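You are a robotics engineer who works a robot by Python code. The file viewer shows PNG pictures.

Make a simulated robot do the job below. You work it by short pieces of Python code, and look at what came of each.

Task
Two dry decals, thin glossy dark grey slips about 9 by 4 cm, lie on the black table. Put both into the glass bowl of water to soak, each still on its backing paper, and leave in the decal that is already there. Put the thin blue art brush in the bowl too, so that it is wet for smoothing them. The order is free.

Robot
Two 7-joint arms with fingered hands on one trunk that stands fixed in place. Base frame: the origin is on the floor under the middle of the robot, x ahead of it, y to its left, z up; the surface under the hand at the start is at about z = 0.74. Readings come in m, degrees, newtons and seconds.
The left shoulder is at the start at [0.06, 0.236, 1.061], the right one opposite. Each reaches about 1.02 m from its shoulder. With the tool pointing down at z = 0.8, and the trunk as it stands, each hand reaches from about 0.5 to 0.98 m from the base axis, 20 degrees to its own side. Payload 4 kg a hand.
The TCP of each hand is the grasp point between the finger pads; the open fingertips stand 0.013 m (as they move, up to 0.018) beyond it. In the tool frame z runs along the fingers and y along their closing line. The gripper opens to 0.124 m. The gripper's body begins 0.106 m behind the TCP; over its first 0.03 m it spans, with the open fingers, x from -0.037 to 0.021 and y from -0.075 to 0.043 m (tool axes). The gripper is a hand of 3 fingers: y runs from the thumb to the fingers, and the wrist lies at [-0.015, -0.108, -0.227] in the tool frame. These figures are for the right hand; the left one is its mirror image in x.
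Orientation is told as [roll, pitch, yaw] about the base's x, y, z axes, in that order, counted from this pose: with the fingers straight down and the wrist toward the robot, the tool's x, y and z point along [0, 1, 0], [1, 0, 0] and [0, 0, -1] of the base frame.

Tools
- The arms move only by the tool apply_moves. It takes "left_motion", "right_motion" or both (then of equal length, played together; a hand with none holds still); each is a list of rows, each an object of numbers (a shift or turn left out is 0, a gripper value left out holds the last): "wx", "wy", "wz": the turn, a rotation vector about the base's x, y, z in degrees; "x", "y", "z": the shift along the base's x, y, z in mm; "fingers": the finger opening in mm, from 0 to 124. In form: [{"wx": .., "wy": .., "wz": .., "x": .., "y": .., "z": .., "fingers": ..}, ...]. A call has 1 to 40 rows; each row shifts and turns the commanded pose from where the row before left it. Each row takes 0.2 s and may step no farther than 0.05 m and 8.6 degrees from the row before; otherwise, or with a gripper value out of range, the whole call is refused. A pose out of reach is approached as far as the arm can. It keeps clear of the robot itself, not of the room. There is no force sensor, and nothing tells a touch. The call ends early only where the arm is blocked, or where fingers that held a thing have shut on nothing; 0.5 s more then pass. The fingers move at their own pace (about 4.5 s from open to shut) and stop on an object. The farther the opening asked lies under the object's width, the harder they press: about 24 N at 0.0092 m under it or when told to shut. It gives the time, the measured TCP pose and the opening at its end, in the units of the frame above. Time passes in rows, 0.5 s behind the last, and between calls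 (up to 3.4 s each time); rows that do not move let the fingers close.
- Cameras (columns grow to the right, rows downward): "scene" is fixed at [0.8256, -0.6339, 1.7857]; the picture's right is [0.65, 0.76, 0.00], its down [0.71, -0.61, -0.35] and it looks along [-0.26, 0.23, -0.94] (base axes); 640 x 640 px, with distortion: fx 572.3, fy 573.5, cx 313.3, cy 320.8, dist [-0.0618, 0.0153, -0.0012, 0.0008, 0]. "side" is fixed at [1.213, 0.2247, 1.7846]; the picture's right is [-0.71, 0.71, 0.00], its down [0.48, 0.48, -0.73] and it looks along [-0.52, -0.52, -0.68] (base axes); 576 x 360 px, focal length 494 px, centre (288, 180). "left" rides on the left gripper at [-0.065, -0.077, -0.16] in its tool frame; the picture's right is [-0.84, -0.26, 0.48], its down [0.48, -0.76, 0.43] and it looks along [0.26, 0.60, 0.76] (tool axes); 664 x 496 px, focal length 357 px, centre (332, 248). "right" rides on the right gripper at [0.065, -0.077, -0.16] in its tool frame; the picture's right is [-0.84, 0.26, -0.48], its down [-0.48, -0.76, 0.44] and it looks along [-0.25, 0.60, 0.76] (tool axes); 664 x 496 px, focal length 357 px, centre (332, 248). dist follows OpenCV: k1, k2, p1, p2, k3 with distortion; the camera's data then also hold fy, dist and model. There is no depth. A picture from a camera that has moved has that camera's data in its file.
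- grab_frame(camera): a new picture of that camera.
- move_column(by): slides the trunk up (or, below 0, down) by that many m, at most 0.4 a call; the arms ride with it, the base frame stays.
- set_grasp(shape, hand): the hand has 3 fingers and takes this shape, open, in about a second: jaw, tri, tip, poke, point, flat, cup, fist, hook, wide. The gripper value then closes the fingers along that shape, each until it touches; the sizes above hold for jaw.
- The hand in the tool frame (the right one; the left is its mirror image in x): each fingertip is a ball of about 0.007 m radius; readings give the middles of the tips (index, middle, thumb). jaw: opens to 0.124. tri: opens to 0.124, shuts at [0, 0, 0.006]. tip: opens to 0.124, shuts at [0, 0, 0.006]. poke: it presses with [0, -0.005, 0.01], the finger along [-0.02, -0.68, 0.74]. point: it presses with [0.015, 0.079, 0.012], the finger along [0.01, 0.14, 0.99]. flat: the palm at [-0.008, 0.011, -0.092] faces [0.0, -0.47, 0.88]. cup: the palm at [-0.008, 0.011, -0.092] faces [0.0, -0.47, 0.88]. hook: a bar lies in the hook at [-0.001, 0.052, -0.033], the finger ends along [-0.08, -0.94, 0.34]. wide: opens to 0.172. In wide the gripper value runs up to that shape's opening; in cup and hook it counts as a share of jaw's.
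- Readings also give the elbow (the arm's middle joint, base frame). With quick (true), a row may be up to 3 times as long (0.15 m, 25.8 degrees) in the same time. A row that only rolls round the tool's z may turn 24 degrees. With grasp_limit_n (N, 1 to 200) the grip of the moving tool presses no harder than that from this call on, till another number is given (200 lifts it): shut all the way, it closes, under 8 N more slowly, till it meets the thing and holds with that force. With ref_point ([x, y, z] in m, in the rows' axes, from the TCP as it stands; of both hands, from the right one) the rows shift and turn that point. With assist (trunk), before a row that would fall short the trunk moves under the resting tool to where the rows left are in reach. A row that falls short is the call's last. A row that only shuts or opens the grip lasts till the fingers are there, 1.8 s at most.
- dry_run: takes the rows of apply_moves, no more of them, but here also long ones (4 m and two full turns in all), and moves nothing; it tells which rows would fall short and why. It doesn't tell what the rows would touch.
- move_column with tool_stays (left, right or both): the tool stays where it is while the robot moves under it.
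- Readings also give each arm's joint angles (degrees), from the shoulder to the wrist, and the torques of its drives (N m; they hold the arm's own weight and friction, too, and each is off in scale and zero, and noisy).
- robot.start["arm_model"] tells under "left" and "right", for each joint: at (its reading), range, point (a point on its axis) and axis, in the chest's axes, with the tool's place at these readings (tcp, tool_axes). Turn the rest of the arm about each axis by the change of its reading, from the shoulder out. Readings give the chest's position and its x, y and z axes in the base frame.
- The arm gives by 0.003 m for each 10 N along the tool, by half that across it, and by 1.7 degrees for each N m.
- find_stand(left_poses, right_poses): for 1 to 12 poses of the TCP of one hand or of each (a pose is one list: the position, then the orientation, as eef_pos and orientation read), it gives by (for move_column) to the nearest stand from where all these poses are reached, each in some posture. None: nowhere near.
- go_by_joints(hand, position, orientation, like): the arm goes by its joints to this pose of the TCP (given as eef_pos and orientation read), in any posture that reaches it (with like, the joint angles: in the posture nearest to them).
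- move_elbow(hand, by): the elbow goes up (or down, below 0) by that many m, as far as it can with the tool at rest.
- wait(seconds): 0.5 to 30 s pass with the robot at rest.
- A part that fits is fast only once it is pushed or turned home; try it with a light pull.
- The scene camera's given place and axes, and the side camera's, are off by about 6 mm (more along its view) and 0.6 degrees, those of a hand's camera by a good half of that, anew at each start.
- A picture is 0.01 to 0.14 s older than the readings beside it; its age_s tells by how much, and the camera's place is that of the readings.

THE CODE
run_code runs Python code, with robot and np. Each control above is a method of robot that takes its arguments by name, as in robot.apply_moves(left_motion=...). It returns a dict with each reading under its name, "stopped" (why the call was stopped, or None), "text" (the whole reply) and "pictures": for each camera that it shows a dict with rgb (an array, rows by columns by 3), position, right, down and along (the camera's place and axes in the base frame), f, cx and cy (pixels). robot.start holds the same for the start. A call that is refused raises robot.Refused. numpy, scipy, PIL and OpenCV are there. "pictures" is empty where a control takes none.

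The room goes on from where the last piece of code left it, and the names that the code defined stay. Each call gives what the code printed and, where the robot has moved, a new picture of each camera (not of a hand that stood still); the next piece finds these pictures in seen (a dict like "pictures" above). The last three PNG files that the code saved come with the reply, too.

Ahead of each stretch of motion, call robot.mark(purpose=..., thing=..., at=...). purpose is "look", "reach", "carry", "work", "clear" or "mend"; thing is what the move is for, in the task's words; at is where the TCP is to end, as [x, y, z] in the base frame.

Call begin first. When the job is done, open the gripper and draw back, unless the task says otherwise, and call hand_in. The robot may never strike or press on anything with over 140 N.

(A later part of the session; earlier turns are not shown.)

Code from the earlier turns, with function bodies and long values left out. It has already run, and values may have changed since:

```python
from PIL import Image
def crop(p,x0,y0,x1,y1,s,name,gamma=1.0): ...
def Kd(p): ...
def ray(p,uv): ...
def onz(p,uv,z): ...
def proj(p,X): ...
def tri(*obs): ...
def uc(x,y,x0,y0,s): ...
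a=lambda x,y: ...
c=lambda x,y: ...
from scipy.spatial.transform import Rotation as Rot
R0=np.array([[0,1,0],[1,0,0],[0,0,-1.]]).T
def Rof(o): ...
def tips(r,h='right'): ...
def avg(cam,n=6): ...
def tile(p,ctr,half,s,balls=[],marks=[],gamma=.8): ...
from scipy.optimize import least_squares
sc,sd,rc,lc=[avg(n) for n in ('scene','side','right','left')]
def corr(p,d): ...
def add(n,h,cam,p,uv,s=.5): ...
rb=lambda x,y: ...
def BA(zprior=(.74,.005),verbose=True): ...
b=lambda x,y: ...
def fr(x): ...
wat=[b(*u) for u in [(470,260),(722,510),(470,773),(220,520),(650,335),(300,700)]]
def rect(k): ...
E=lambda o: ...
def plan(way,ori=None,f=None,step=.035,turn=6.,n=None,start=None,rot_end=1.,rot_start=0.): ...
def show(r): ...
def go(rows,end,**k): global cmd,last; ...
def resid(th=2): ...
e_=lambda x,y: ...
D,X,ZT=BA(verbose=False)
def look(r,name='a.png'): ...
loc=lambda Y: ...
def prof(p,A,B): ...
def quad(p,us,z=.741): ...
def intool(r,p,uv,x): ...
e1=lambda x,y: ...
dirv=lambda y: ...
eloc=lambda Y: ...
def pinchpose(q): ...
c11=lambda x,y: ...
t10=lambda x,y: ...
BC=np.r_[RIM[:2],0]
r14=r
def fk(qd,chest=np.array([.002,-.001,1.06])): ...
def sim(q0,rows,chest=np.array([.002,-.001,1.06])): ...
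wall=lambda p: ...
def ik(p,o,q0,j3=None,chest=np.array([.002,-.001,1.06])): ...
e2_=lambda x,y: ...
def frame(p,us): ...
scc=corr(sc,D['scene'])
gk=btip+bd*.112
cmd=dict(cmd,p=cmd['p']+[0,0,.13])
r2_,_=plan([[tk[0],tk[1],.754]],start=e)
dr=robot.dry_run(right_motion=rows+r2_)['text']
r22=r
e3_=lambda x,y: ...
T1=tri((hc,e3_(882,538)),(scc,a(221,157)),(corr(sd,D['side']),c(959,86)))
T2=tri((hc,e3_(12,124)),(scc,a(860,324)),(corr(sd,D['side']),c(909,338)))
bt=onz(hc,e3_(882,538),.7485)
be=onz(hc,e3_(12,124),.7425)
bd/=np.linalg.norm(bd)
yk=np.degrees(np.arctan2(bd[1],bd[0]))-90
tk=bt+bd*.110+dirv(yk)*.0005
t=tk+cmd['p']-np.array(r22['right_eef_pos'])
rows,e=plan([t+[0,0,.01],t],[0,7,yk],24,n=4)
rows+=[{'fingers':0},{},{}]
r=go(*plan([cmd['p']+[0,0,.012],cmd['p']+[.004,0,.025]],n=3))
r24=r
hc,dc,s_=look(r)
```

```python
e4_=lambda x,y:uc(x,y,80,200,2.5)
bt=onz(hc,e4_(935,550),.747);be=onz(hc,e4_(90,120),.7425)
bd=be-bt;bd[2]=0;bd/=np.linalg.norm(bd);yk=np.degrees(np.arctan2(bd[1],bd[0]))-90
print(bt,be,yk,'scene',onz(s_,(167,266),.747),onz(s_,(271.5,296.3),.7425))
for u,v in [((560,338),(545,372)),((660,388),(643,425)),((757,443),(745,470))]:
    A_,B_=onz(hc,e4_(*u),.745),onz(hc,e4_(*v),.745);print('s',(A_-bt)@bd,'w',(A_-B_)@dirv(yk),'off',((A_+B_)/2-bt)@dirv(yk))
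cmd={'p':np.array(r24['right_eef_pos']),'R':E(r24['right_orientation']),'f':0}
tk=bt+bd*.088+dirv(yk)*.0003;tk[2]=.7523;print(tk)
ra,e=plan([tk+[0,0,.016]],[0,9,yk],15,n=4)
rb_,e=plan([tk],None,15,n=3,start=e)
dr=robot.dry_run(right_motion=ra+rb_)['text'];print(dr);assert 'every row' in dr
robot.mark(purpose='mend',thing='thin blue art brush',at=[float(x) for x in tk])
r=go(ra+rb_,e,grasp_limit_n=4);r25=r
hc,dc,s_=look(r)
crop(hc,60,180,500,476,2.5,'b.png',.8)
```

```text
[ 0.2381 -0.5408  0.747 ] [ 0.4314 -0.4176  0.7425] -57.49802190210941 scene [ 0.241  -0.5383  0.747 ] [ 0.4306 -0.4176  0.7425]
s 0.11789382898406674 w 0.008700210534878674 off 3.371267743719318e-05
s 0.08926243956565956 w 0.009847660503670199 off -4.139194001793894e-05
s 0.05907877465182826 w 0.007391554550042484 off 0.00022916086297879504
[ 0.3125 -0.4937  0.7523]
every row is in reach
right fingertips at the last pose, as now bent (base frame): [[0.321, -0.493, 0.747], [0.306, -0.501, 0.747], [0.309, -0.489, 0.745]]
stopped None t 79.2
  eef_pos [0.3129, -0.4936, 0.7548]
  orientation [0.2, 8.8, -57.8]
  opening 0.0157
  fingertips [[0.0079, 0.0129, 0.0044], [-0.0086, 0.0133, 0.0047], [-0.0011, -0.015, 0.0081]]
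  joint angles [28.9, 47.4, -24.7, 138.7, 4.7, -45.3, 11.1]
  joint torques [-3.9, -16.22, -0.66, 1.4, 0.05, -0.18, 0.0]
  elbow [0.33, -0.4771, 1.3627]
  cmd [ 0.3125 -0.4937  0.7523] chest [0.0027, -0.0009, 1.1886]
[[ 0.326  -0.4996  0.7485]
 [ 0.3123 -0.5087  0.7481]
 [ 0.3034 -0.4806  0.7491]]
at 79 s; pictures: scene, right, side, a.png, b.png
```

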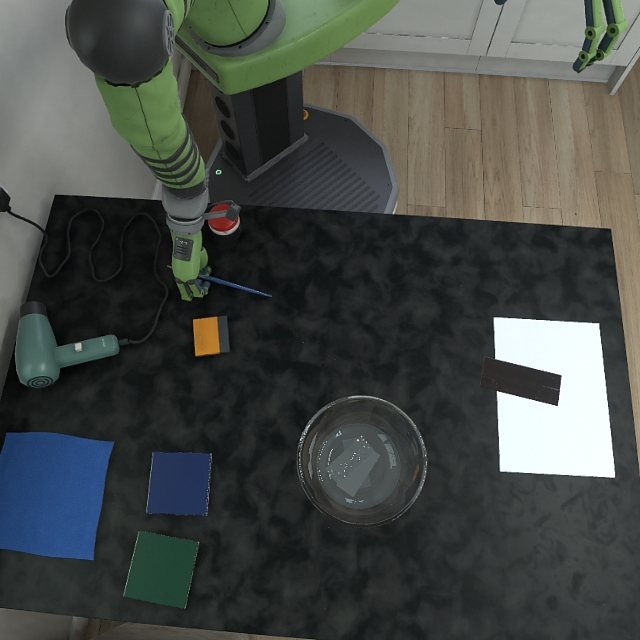

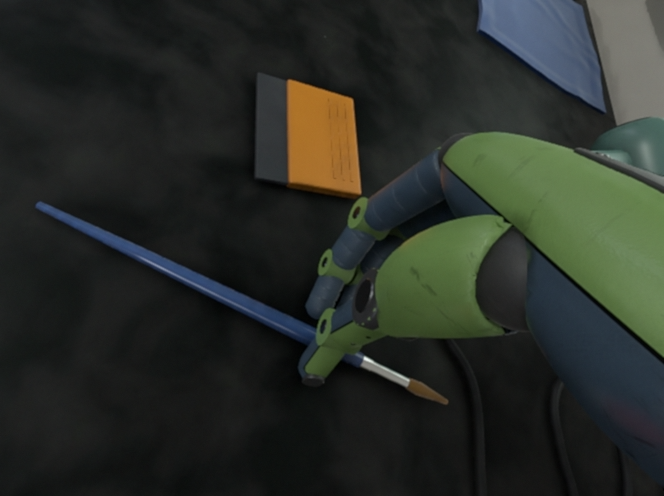

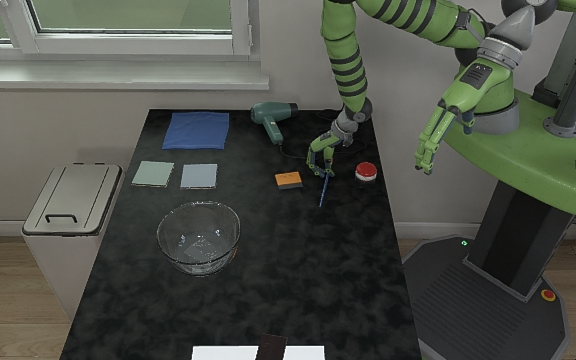

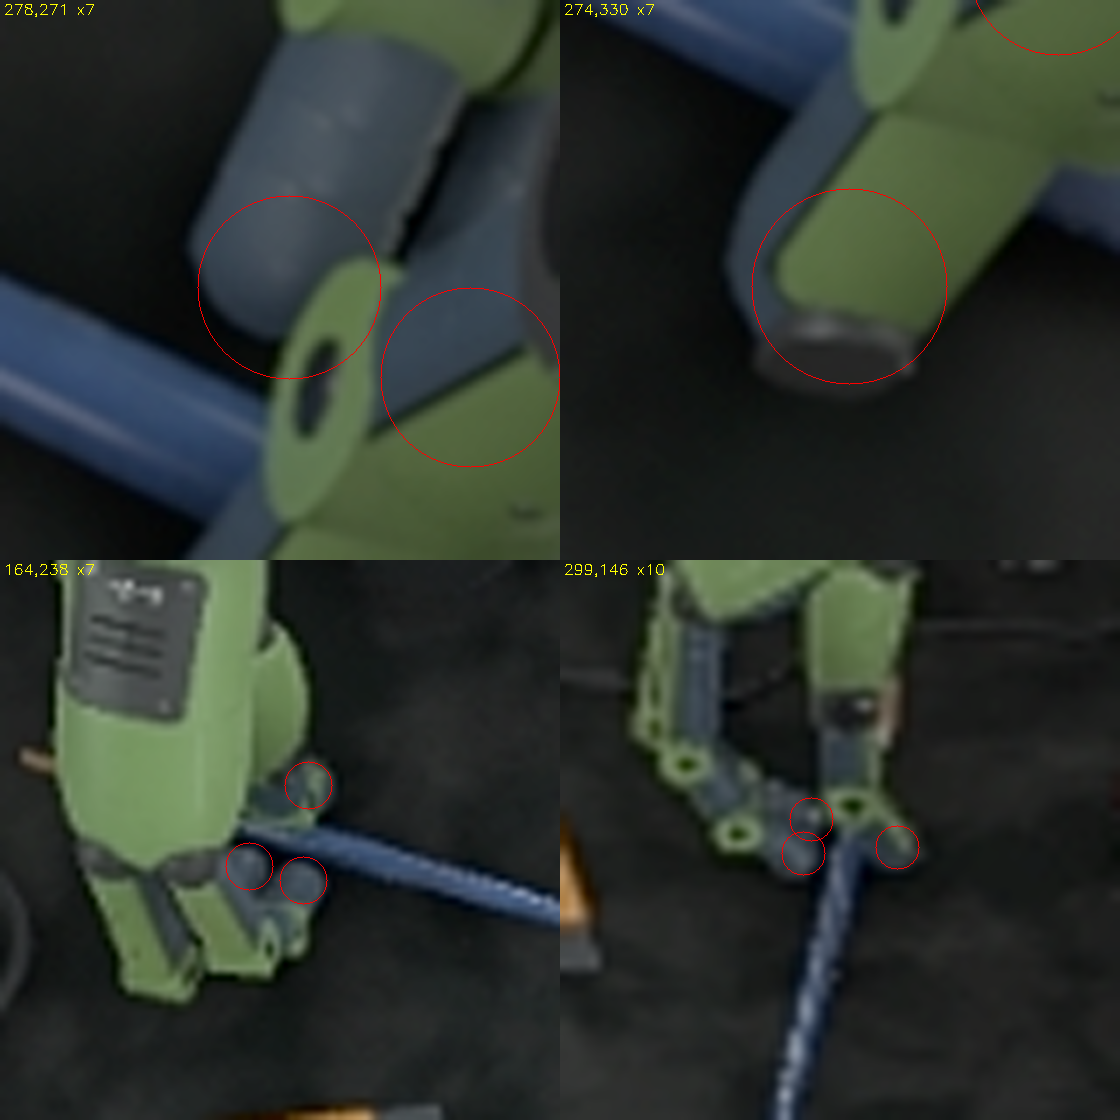

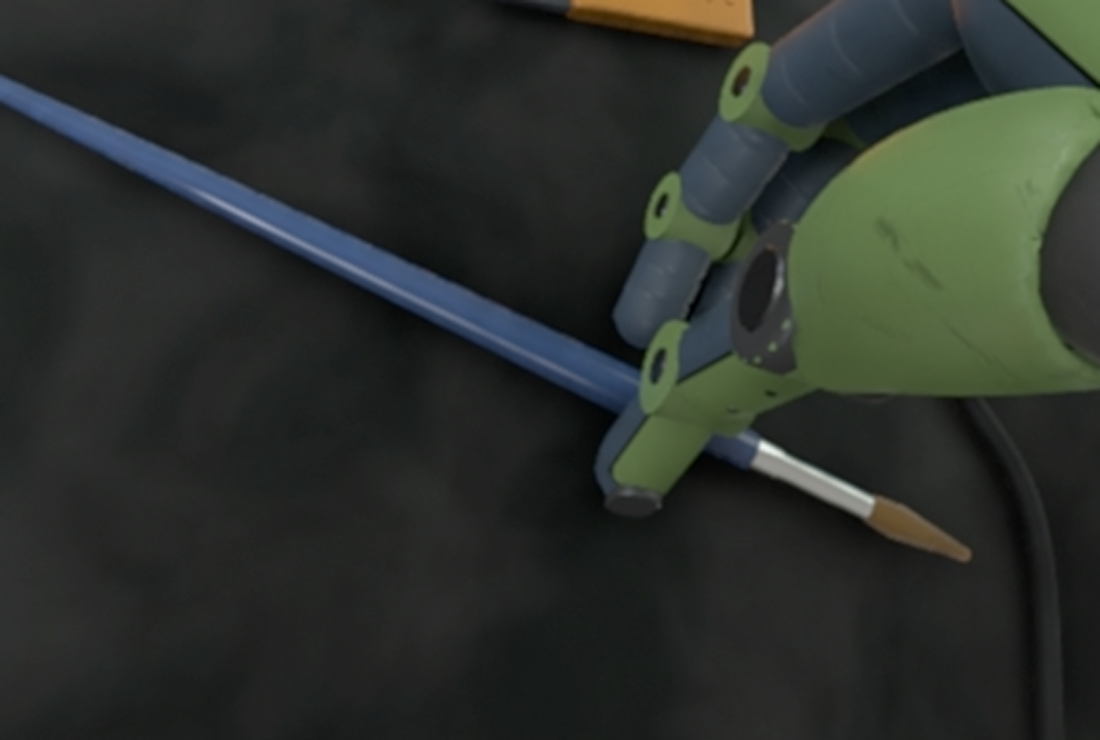

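```python
r=go([{'fingers':0},{},{}],dict(cmd,f=0),grasp_limit_n=4);r26=r
hc,dc,s_=look(r)
crop(hc,20,180,460,476,2.5,'b.png',.8)
```

```text
stopped None t 80.4
  eef_pos [0.3128, -0.4937, 0.7543]
  orientation [0.2, 8.8, -57.8]
  opening 0.0053
  fingertips [[0.0082, 0.0077, 0.0042], [-0.0092, 0.0085, 0.0056], [-0.0001, -0.011, 0.0069]]
  joint angles [28.9, 47.5, -24.6, 138.6, 4.6, -45.3, 11.1]
  joint torques [-4.42, -17.07, -0.89, 1.37, 0.07, -0.11, -0.05]
  elbow [0.3304, -0.4741, 1.3601]
  cmd [ 0.3125 -0.4937  0.7523] chest [0.0016, -0.0015, 1.1896]
[[ 0.3235 -0.4952  0.749 ]
 [ 0.309  -0.505   0.7474]
 [ 0.3064 -0.4836  0.7492]]
at 80 s; pictures: scene, right, side, a.png, b.png
```

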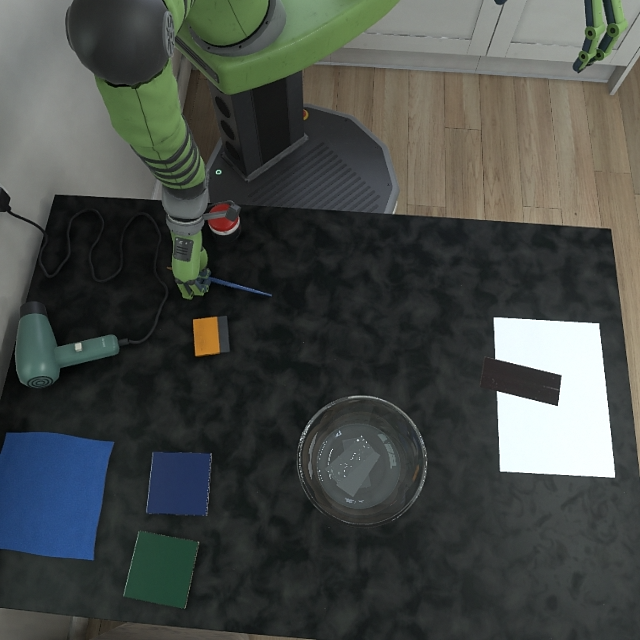

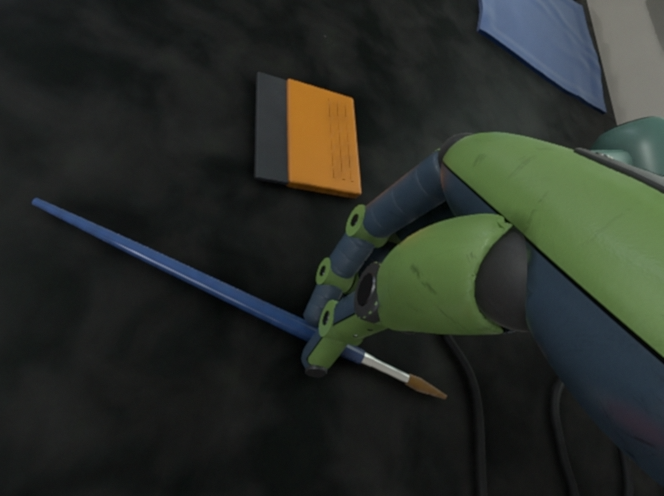

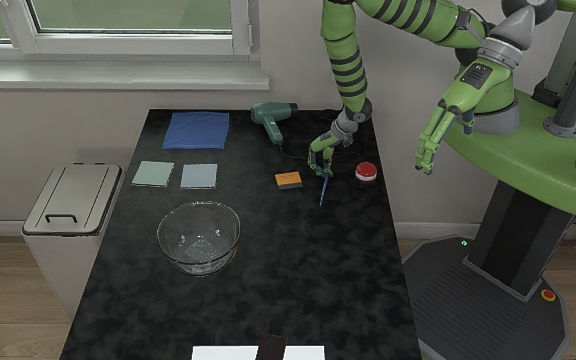

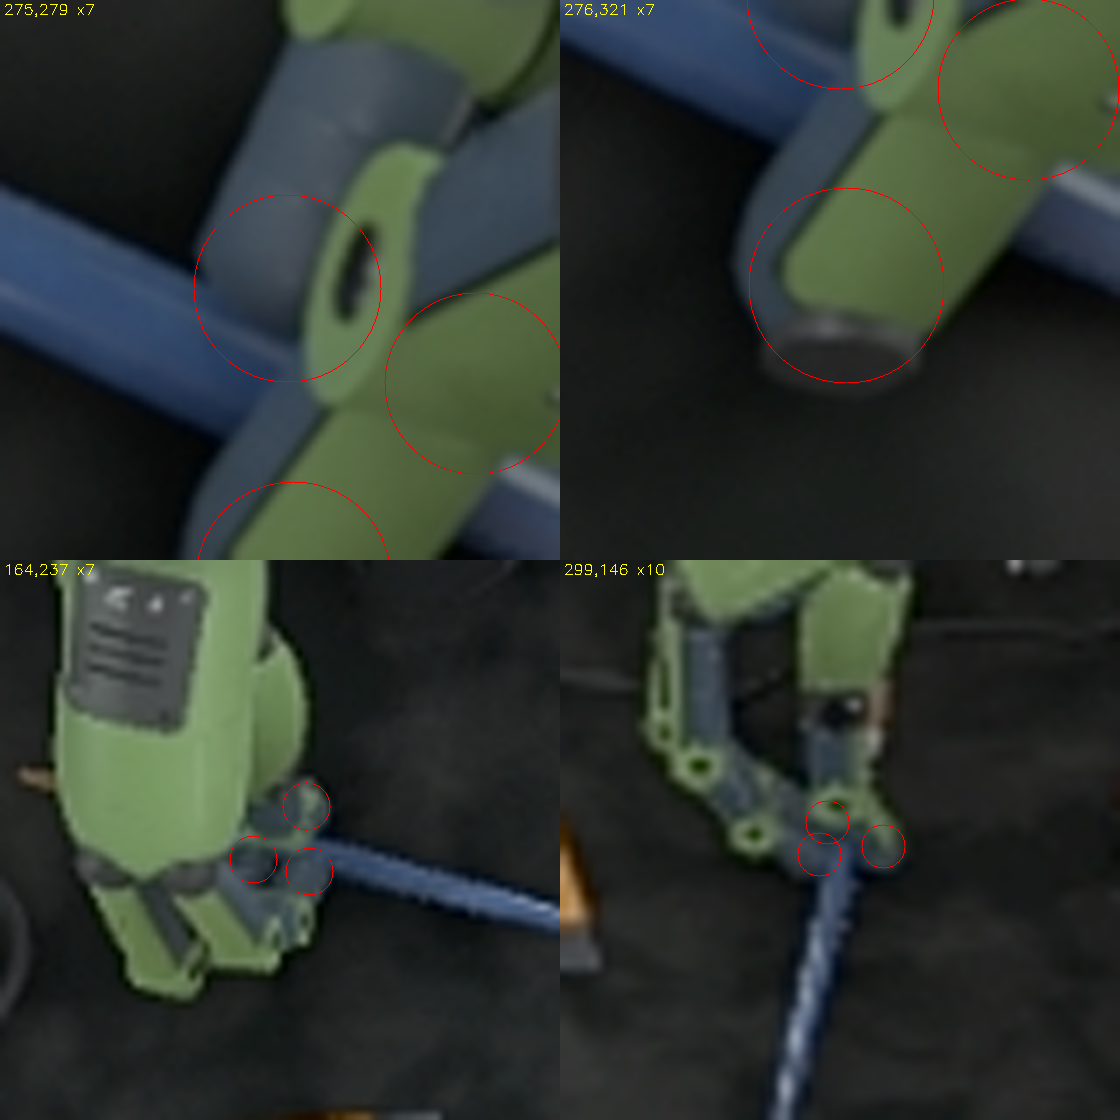

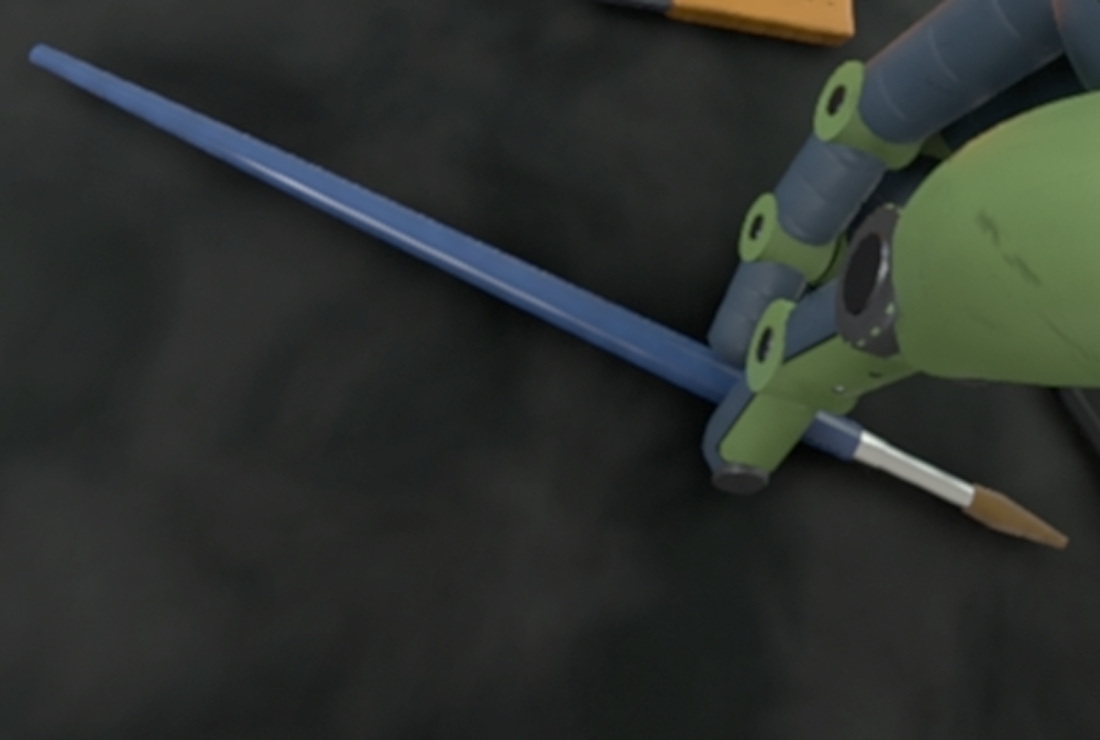

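```python
h26=hc
robot.mark(purpose='carry',thing='thin blue art brush',at=[.80,-.50,.805])
r=go(*plan([cmd['p']+[0,0,.012],cmd['p']+[.002,0,.022]],n=4));r27=r
hc,dc,s_=look(r)
crop(hc,20,180,460,476,2.5,'b.png',.8)
```

```text
stopped None t 81.6
  eef_pos [0.3131, -0.4925, 0.7723]
  orientation [0.2, 8.8, -57.7]
  opening 0.0052
  fingertips [[0.0078, 0.0088, 0.0049], [-0.0092, 0.0085, 0.0056], [-0.0004, -0.0099, 0.0071]]
  joint angles [27.3, 44.1, -25.5, 140.3, 5.2, -43.4, 10.2]
  joint torques [-5.3, -18.05, -1.02, 1.16, 0.21, -0.53, -0.03]
  elbow [0.3202, -0.4689, 1.3825]
  cmd [ 0.3145 -0.4937  0.7743] chest [0.0016, -0.0016, 1.1896]
[[ 0.324  -0.495   0.7661]
 [ 0.3094 -0.5038  0.7654]
 [ 0.307  -0.4835  0.7668]]
at 82 s; pictures: scene, right, side, a.png, b.png
```

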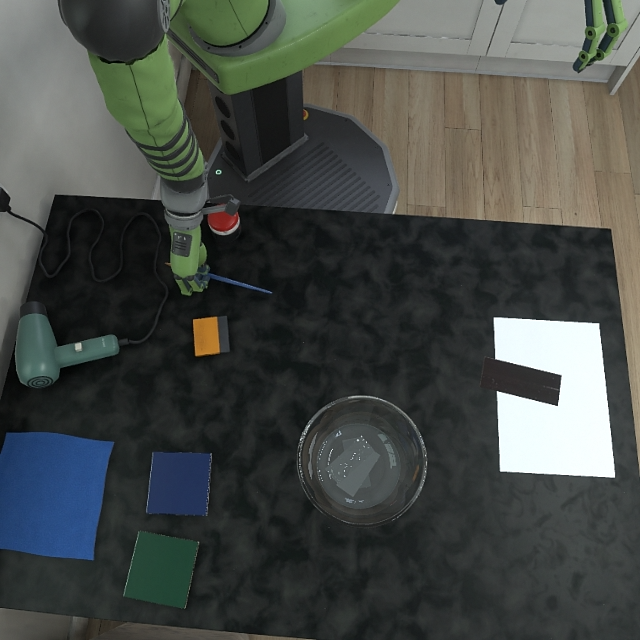

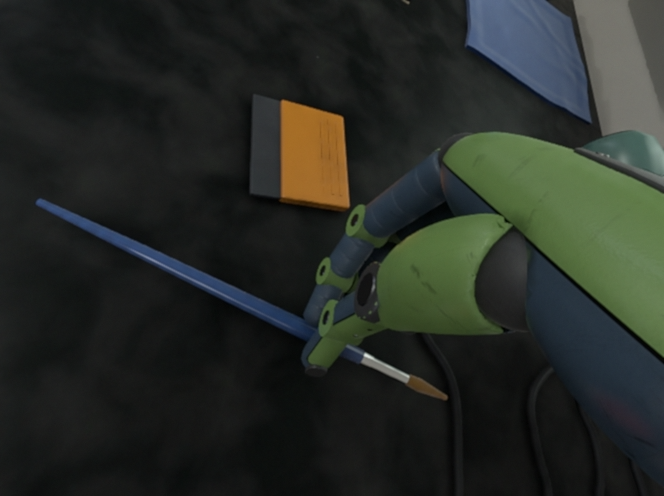

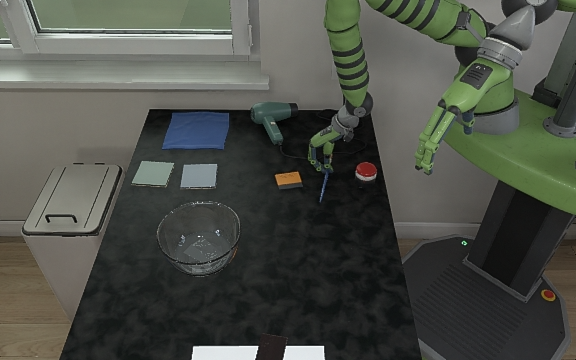

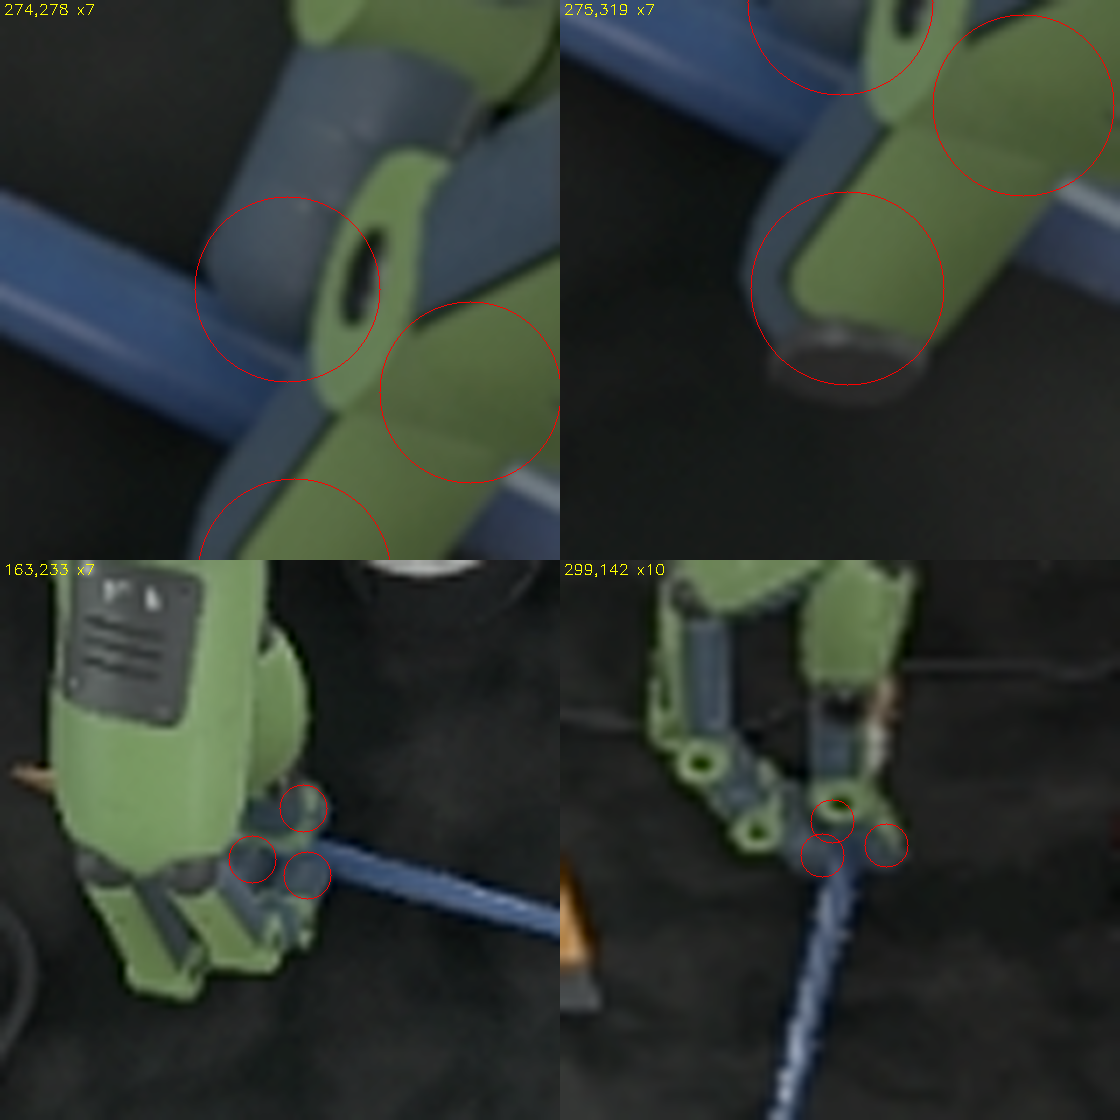

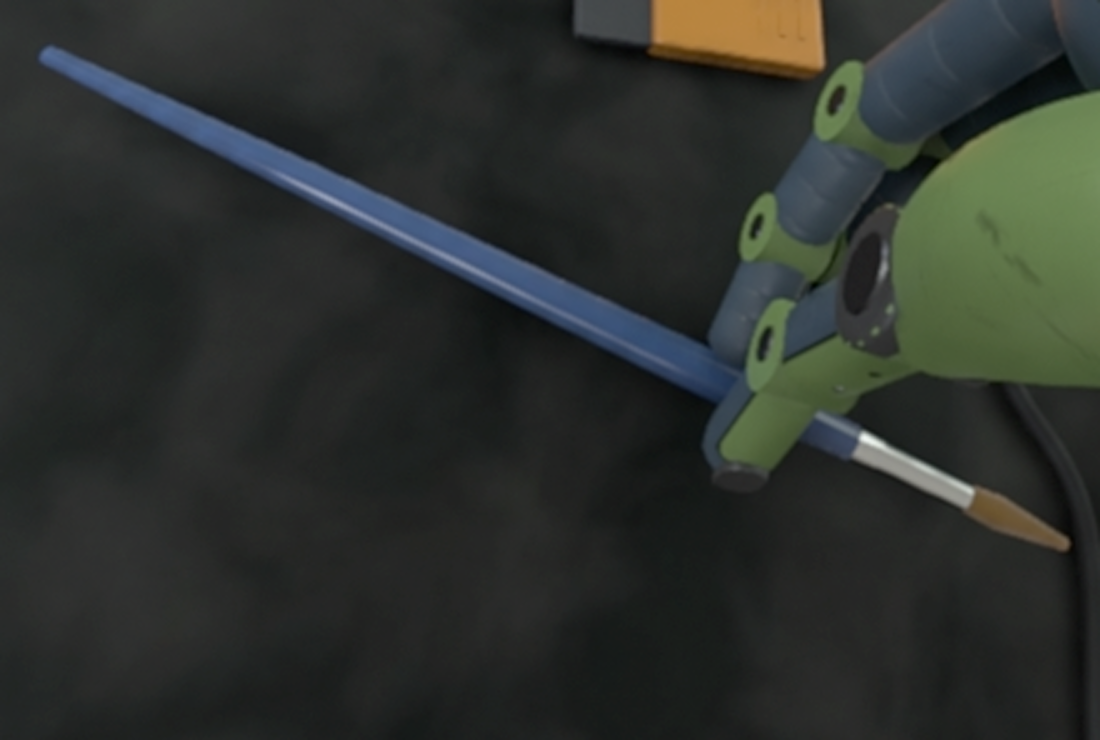

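```python
e5_=lambda x,y:uc(x,y,20,180,2.5)
Tt=tri((hc,e5_(1070,547)),(s_,uc(12,770-560,163,233,7)));Te=tri((hc,e5_(42,53)),(s_,(272,292.7)),(dc,(320.3,203)))
print(Tt,Te,np.linalg.norm(Tt[0]-Te[0]))
R=Rof(r27['right_orientation']);tipT=R.T@(Tt[0]-r27['right_eef_pos']);endT=R.T@(Te[0]-r27['right_eef_pos']);print(tipT,endT)
# hand camera at r14
def handcam(r):
    Ra,Rb=Rof(r27['right_orientation']),Rof(r['right_orientation']);M=Rb@Ra.T;p=dict(hc)
    p['position']=r['right_eef_pos']+M@(hc['position']-r27['right_eef_pos'])
    for k in ('right','down','along'): p[k]=M@hc[k]
    return p
h14=handcam(r14);g3=lambda x,y:uc(x,y,180,230,3);b6=lambda x,y:uc(x,y,280,370,6)
for u,v in [((370,280),(600,513)),((303,430),(503,445)),((706,654),(338,690)),((724,479),(440,761)),((231,467),(490,402)),((301,686),(374,423))]:
    Y,er=tri((h14,g3(*u)),(s_,b6(*v)));print(Y,er,'r',np.linalg.norm((Y-BC)[:2]))
wh=[g3(*u) for u in [(120,450),(200,225),(340,133),(800,420),(848,620),(825,760),(205,750)]]
s=least_squares(lambda x:np.r_[[np.linalg.norm(onz(s_,u,x[2])[:2]-x[:2])-x[3] for u in wat],[np.linalg.norm(onz(h14,u,x[2])[:2]-x[:2])-x[3] for u in wh]],[.78,-.5,.76,.07]);print('water',s.x,abs(s.fun).max())
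```

```text
(array([ 0.2418, -0.5398,  0.766 ]), [0.0, 0.0]) (array([ 0.4329, -0.4153,  0.7615]), [0.0012, 0.0008, 0.0015]) 0.22813888041691413
[-0.0856  0.0028  0.0056] [0.1425 0.0004 0.0114]
[ 0.7999 -0.4664  0.7545] [0.0008, 0.0008] r 0.04402246289855745
[ 0.7661 -0.4749  0.7535] [0.0007, 0.0007] r 0.03973242874237454
[ 0.7872 -0.5604  0.753 ] [0.0001, 0.0001] r 0.05182145931210073
[ 0.8219 -0.551   0.7537] [0.0, 0.0] r 0.054903575420690624
[ 0.7536 -0.4689  0.7502] [0.0005, 0.0005] r 0.05187696475229188
[ 0.7353 -0.5     0.7492] [0.0, 0.0] r 0.05248321679416887
water [ 0.7875 -0.5085  0.7628  0.0742] 0.0010788167918015512
at 82 s; pictures: none, as the robot has not moved
```

```python
az=30.;sl=31.6
want=dirv(az)*np.cos(np.radians(sl))+[0,0,np.sin(np.radians(sl))]
ax=(endT-tipT)/np.linalg.norm(endT-tipT)
s=least_squares(lambda x:Rof([x[0],4,x[1]])@ax-want,[33,-57]);ori=[s.x[0],4,s.x[1]]
tipW=BC-dirv(az)*.057+[0,0,.7545]
t=tipW-Rof(ori)@tipT;print(ori,t)
p0=cmd['p']
rows,e=plan([p0+[.06,.002,.035],[.58,-.488,.905],[t[0]-.045,t[1],.93],[t[0]-.002,t[1],.895],[t[0],t[1],.85],t],ori,None,step=.036,rot_start=.12,rot_end=.68)
# clearance of the brush from the rim on the way
p=p0.copy();Rr=cmd['R'];cl=[]
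for r_ in rows:
    p=p+np.array([r_[k] for k in 'xyz'])/1000;Rr=Rot.from_rotvec(np.radians([r_[k] for k in ('wx','wy','wz')]))*Rr
    B_=p+(np.linspace(tipT,endT,60))@(Rr.as_matrix()@R0).T
    cl.append(np.hypot(np.linalg.norm((B_-BC)[:,:2],axis=1)-.104,np.maximum(B_[:,2]-.8445,0)).min())
print(np.round(cl,3))
dr=robot.dry_run(right_motion=rows)['text'];print(len(rows),dr);assert 'every row' in dr and min(cl[:-4])>.018
robot.mark(purpose='carry',thing='thin blue art brush',at=[float(x) for x in t])
r=go(rows,e);r28=r
hc,dc,s_=look(r)
crop(dc,145,170,275,290,7,'a.png',.8)
crop(s_,280,370,470,540,5,'b.png',.8)
```

```text
[np.float64(33.078956928002924), 4, np.float64(-58.24926448776806)] [ 0.7965 -0.5016  0.806 ]
[0.258 0.25  0.237 0.218 0.193 0.164 0.135 0.112 0.099 0.096 0.094 0.087
 0.076 0.061 0.044 0.034 0.038 0.046 0.047 0.033 0.019 0.011 0.008]
23 every row is in reach
right fingertips at the last pose, as now bent (base frame): [[0.809, -0.504, 0.804], [0.796, -0.511, 0.795], [0.794, -0.49, 0.8]]
stopped None t 86.6
  eef_pos [0.7963, -0.5011, 0.8043]
  orientation [33.2, 3.8, -58.3]
  opening 0.0052
  fingertips [[0.0078, 0.0088, 0.0049], [-0.0092, 0.0085, 0.0056], [-0.0012, -0.0101, 0.0074]]
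  joint angles [24.9, 61.8, -5.7, 76.5, 14.7, -12.6, 21.6]
  joint torques [-8.35, -26.71, 2.15, -6.32, -0.08, -0.9, 0.02]
  elbow [0.3951, -0.441, 1.2793]
  cmd [ 0.7965 -0.5016  0.806 ] chest [0.0026, -0.0017, 1.1904]
[[ 0.8088 -0.5037  0.8039]
 [ 0.7965 -0.5102  0.794 ]
 [ 0.7934 -0.4905  0.7981]]
at 87 s; pictures: scene, right, side, a.png, b.png
```

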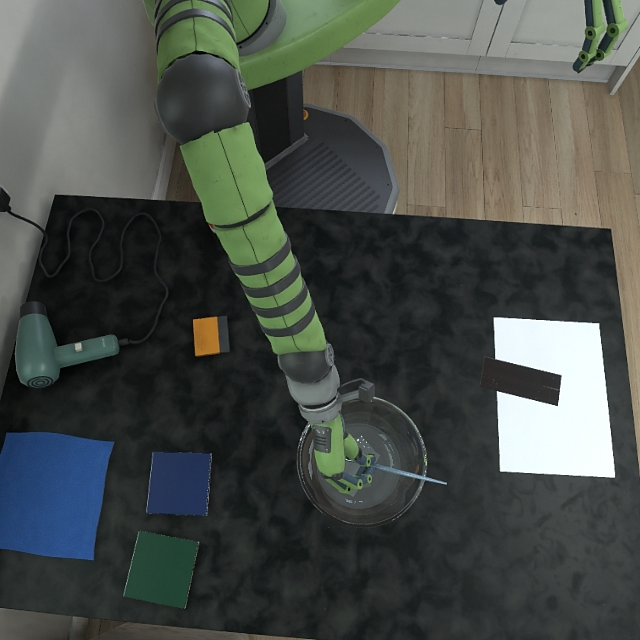

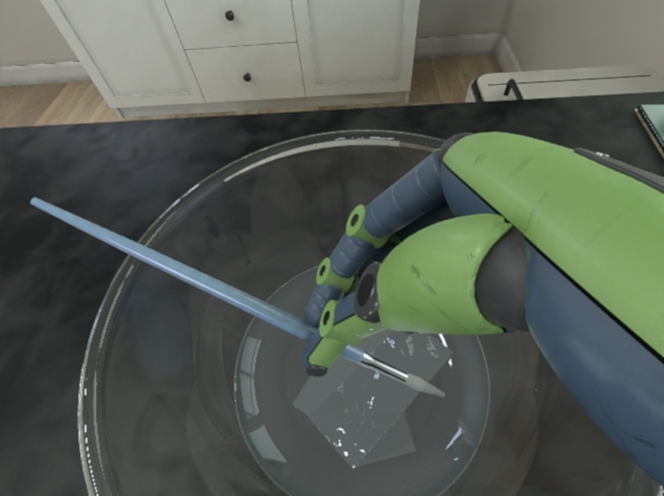

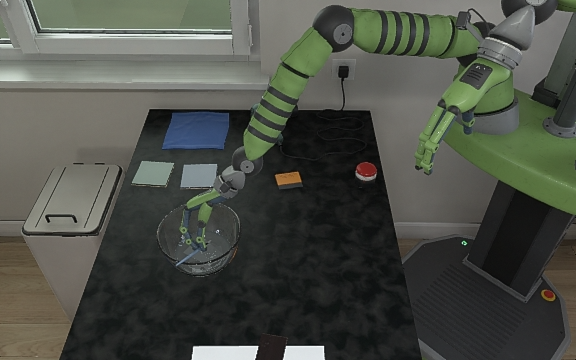

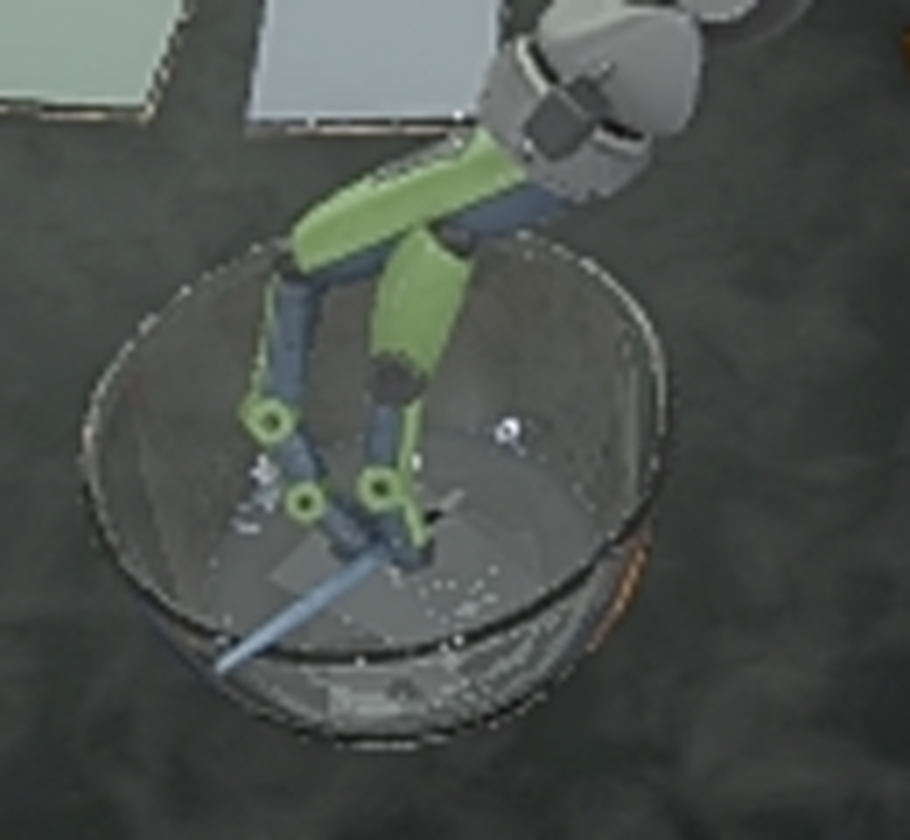

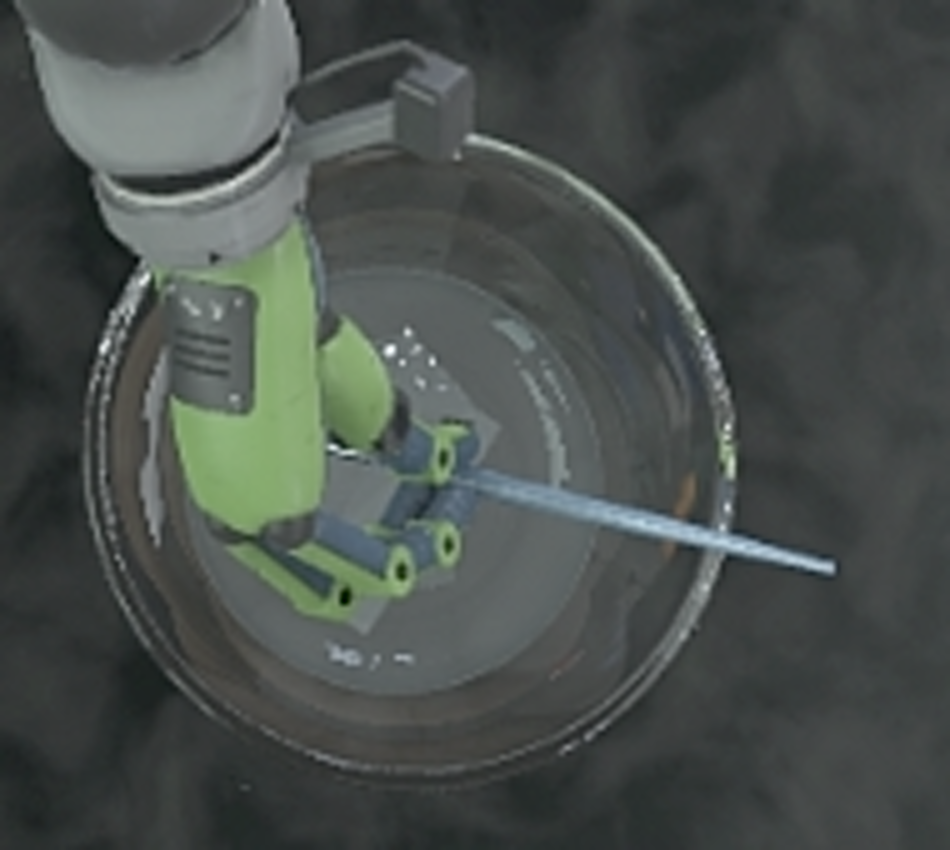

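```python
robot.mark(purpose='clear',thing='thin blue art brush',at=[.56,-.45,1.0])
r=go([{'fingers':34}],dict(cmd,f=34));r29=r
hc,dc,s_=look(r)
crop(dc,145,170,275,290,7,'a.png',.8)
crop(s_,280,370,470,540,5,'b.png',.8)
```

```text
stopped None t 88.0
  eef_pos [0.7961, -0.5011, 0.804]
  orientation [33.2, 3.8, -58.3]
  opening 0.0326
  fingertips [[0.0084, 0.0243, 0.005], [-0.0078, 0.0239, 0.0046], [-0.0017, -0.024, 0.0084]]
  joint angles [24.9, 61.8, -5.8, 76.5, 14.7, -12.6, 21.6]
  joint torques [-8.82, -27.14, 1.95, -6.08, -0.02, -0.82, 0.0]
  elbow [0.3951, -0.441, 1.2793]
  cmd [ 0.7965 -0.5016  0.806 ] chest [0.0025, -0.0016, 1.1904]
[[ 0.8172 -0.5166  0.8028]
 [ 0.8049 -0.523   0.7943]
 [ 0.7859 -0.4786  0.7976]]
at 88 s; pictures: scene, right, side, a.png, b.png
```

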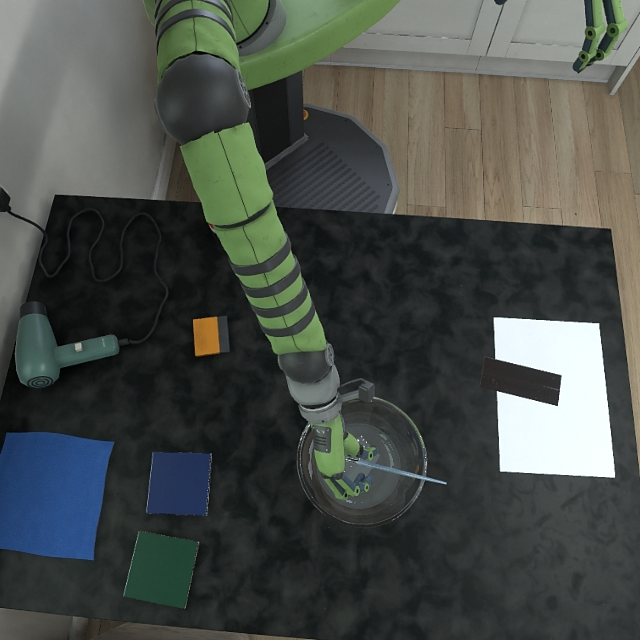

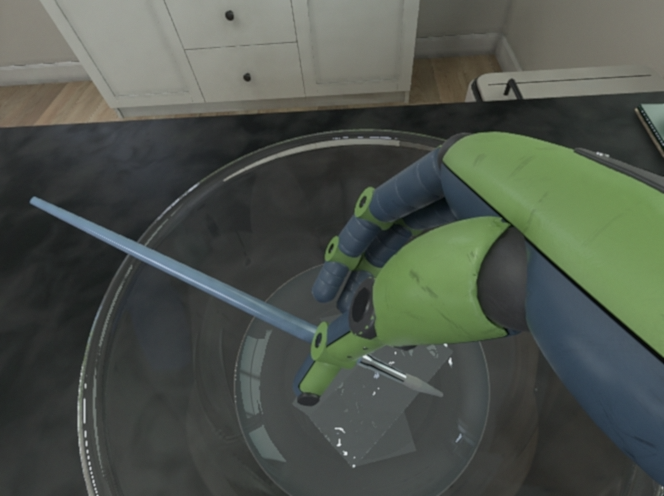

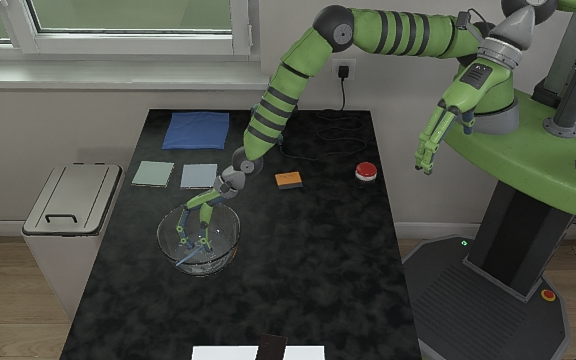

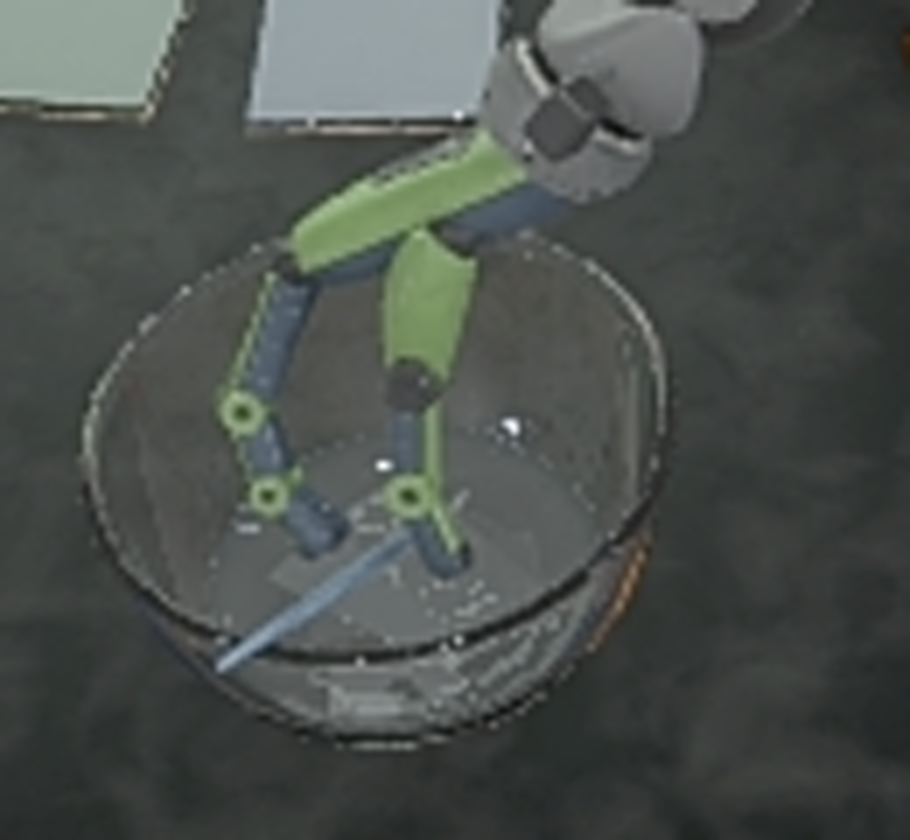

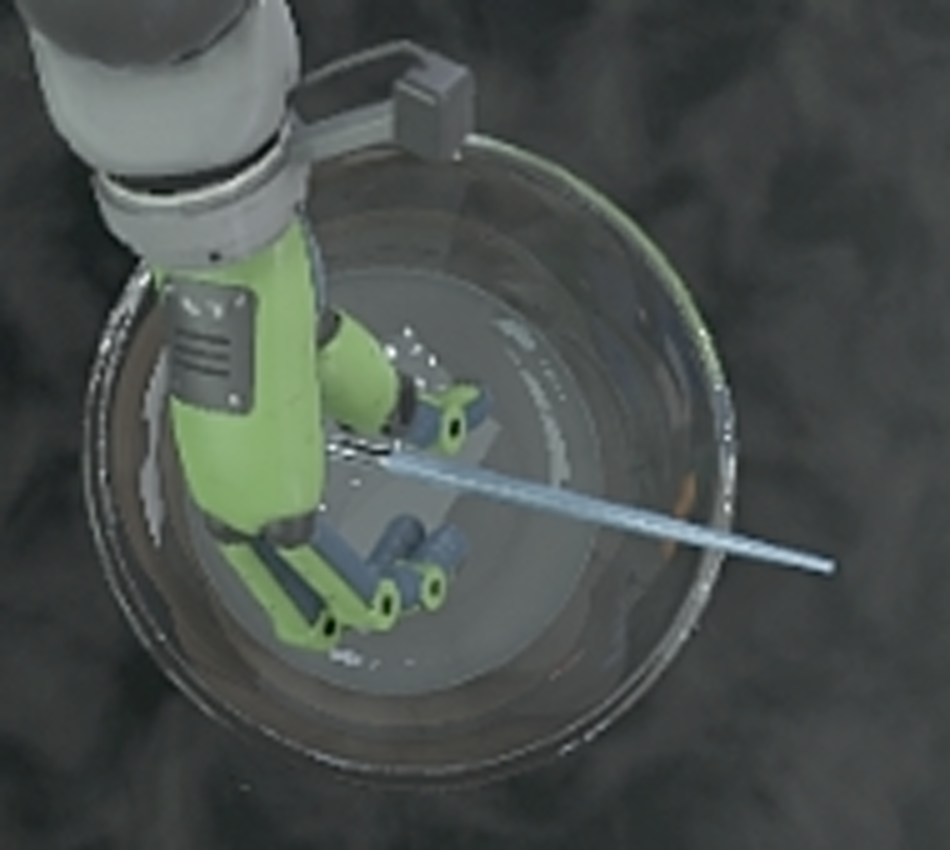

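```python
h29=hc
p0=cmd['p']
rows,e=plan([p0+[-.008,-.004,.06],p0+[-.04,0,.13],[.58,-.45,1.0]],[5,0,-35],None,step=.035,rot_start=.3)
for r_ in rows[4:]: r_['fingers']=124
e['f']=124
dr=robot.dry_run(right_motion=rows)['text'];print(len(rows),dr);assert 'every row' in dr
robot.mark(purpose='clear',thing='thin blue art brush',at=[.58,-.45,1.0])
r=go(rows,e);r30=r
hc,dc,s_=look(r)
crop(dc,145,185,275,290,7,'a.png',.8)
crop(s_,280,370,470,540,6,'b.png',.8)
df=np.abs(s_['rgb'].astype(int)-sc['rgb']).clip(0,85).astype(np.uint8)*3
Image.fromarray(df).save('c.png')
```

```text
13 every row is in reach
right fingertips at the last pose, as now bent (base frame): [[0.604, -0.456, 0.995], [0.595, -0.469, 0.993], [0.56, -0.436, 0.991]]
stopped None t 91.2
  eef_pos [0.5802, -0.4485, 0.9977]
  orientation [5.1, -0.3, -34.9]
  opening 0.1172
  fingertips [[0.0078, 0.0698, 0.0054], [-0.0095, 0.0687, 0.0044], [0.0004, -0.0686, 0.0015]]
  joint angles [-18.8, 27.9, -47.8, 121.0, 9.5, -6.7, 3.7]
  joint torques [-6.28, -12.46, -0.88, -5.71, 0.17, -0.7, -0.02]
  elbow [0.2675, -0.3125, 1.5225]
  cmd [ 0.58 -0.45  1.  ] chest [0.0025, -0.0, 1.1893]
[[ 0.6422 -0.4817  0.9934]
 [ 0.6314 -0.4953  0.9928]
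 [ 0.5242 -0.4088  0.9959]]
at 91 s; pictures: scene, right, side, a.png, b.png, c.png
```

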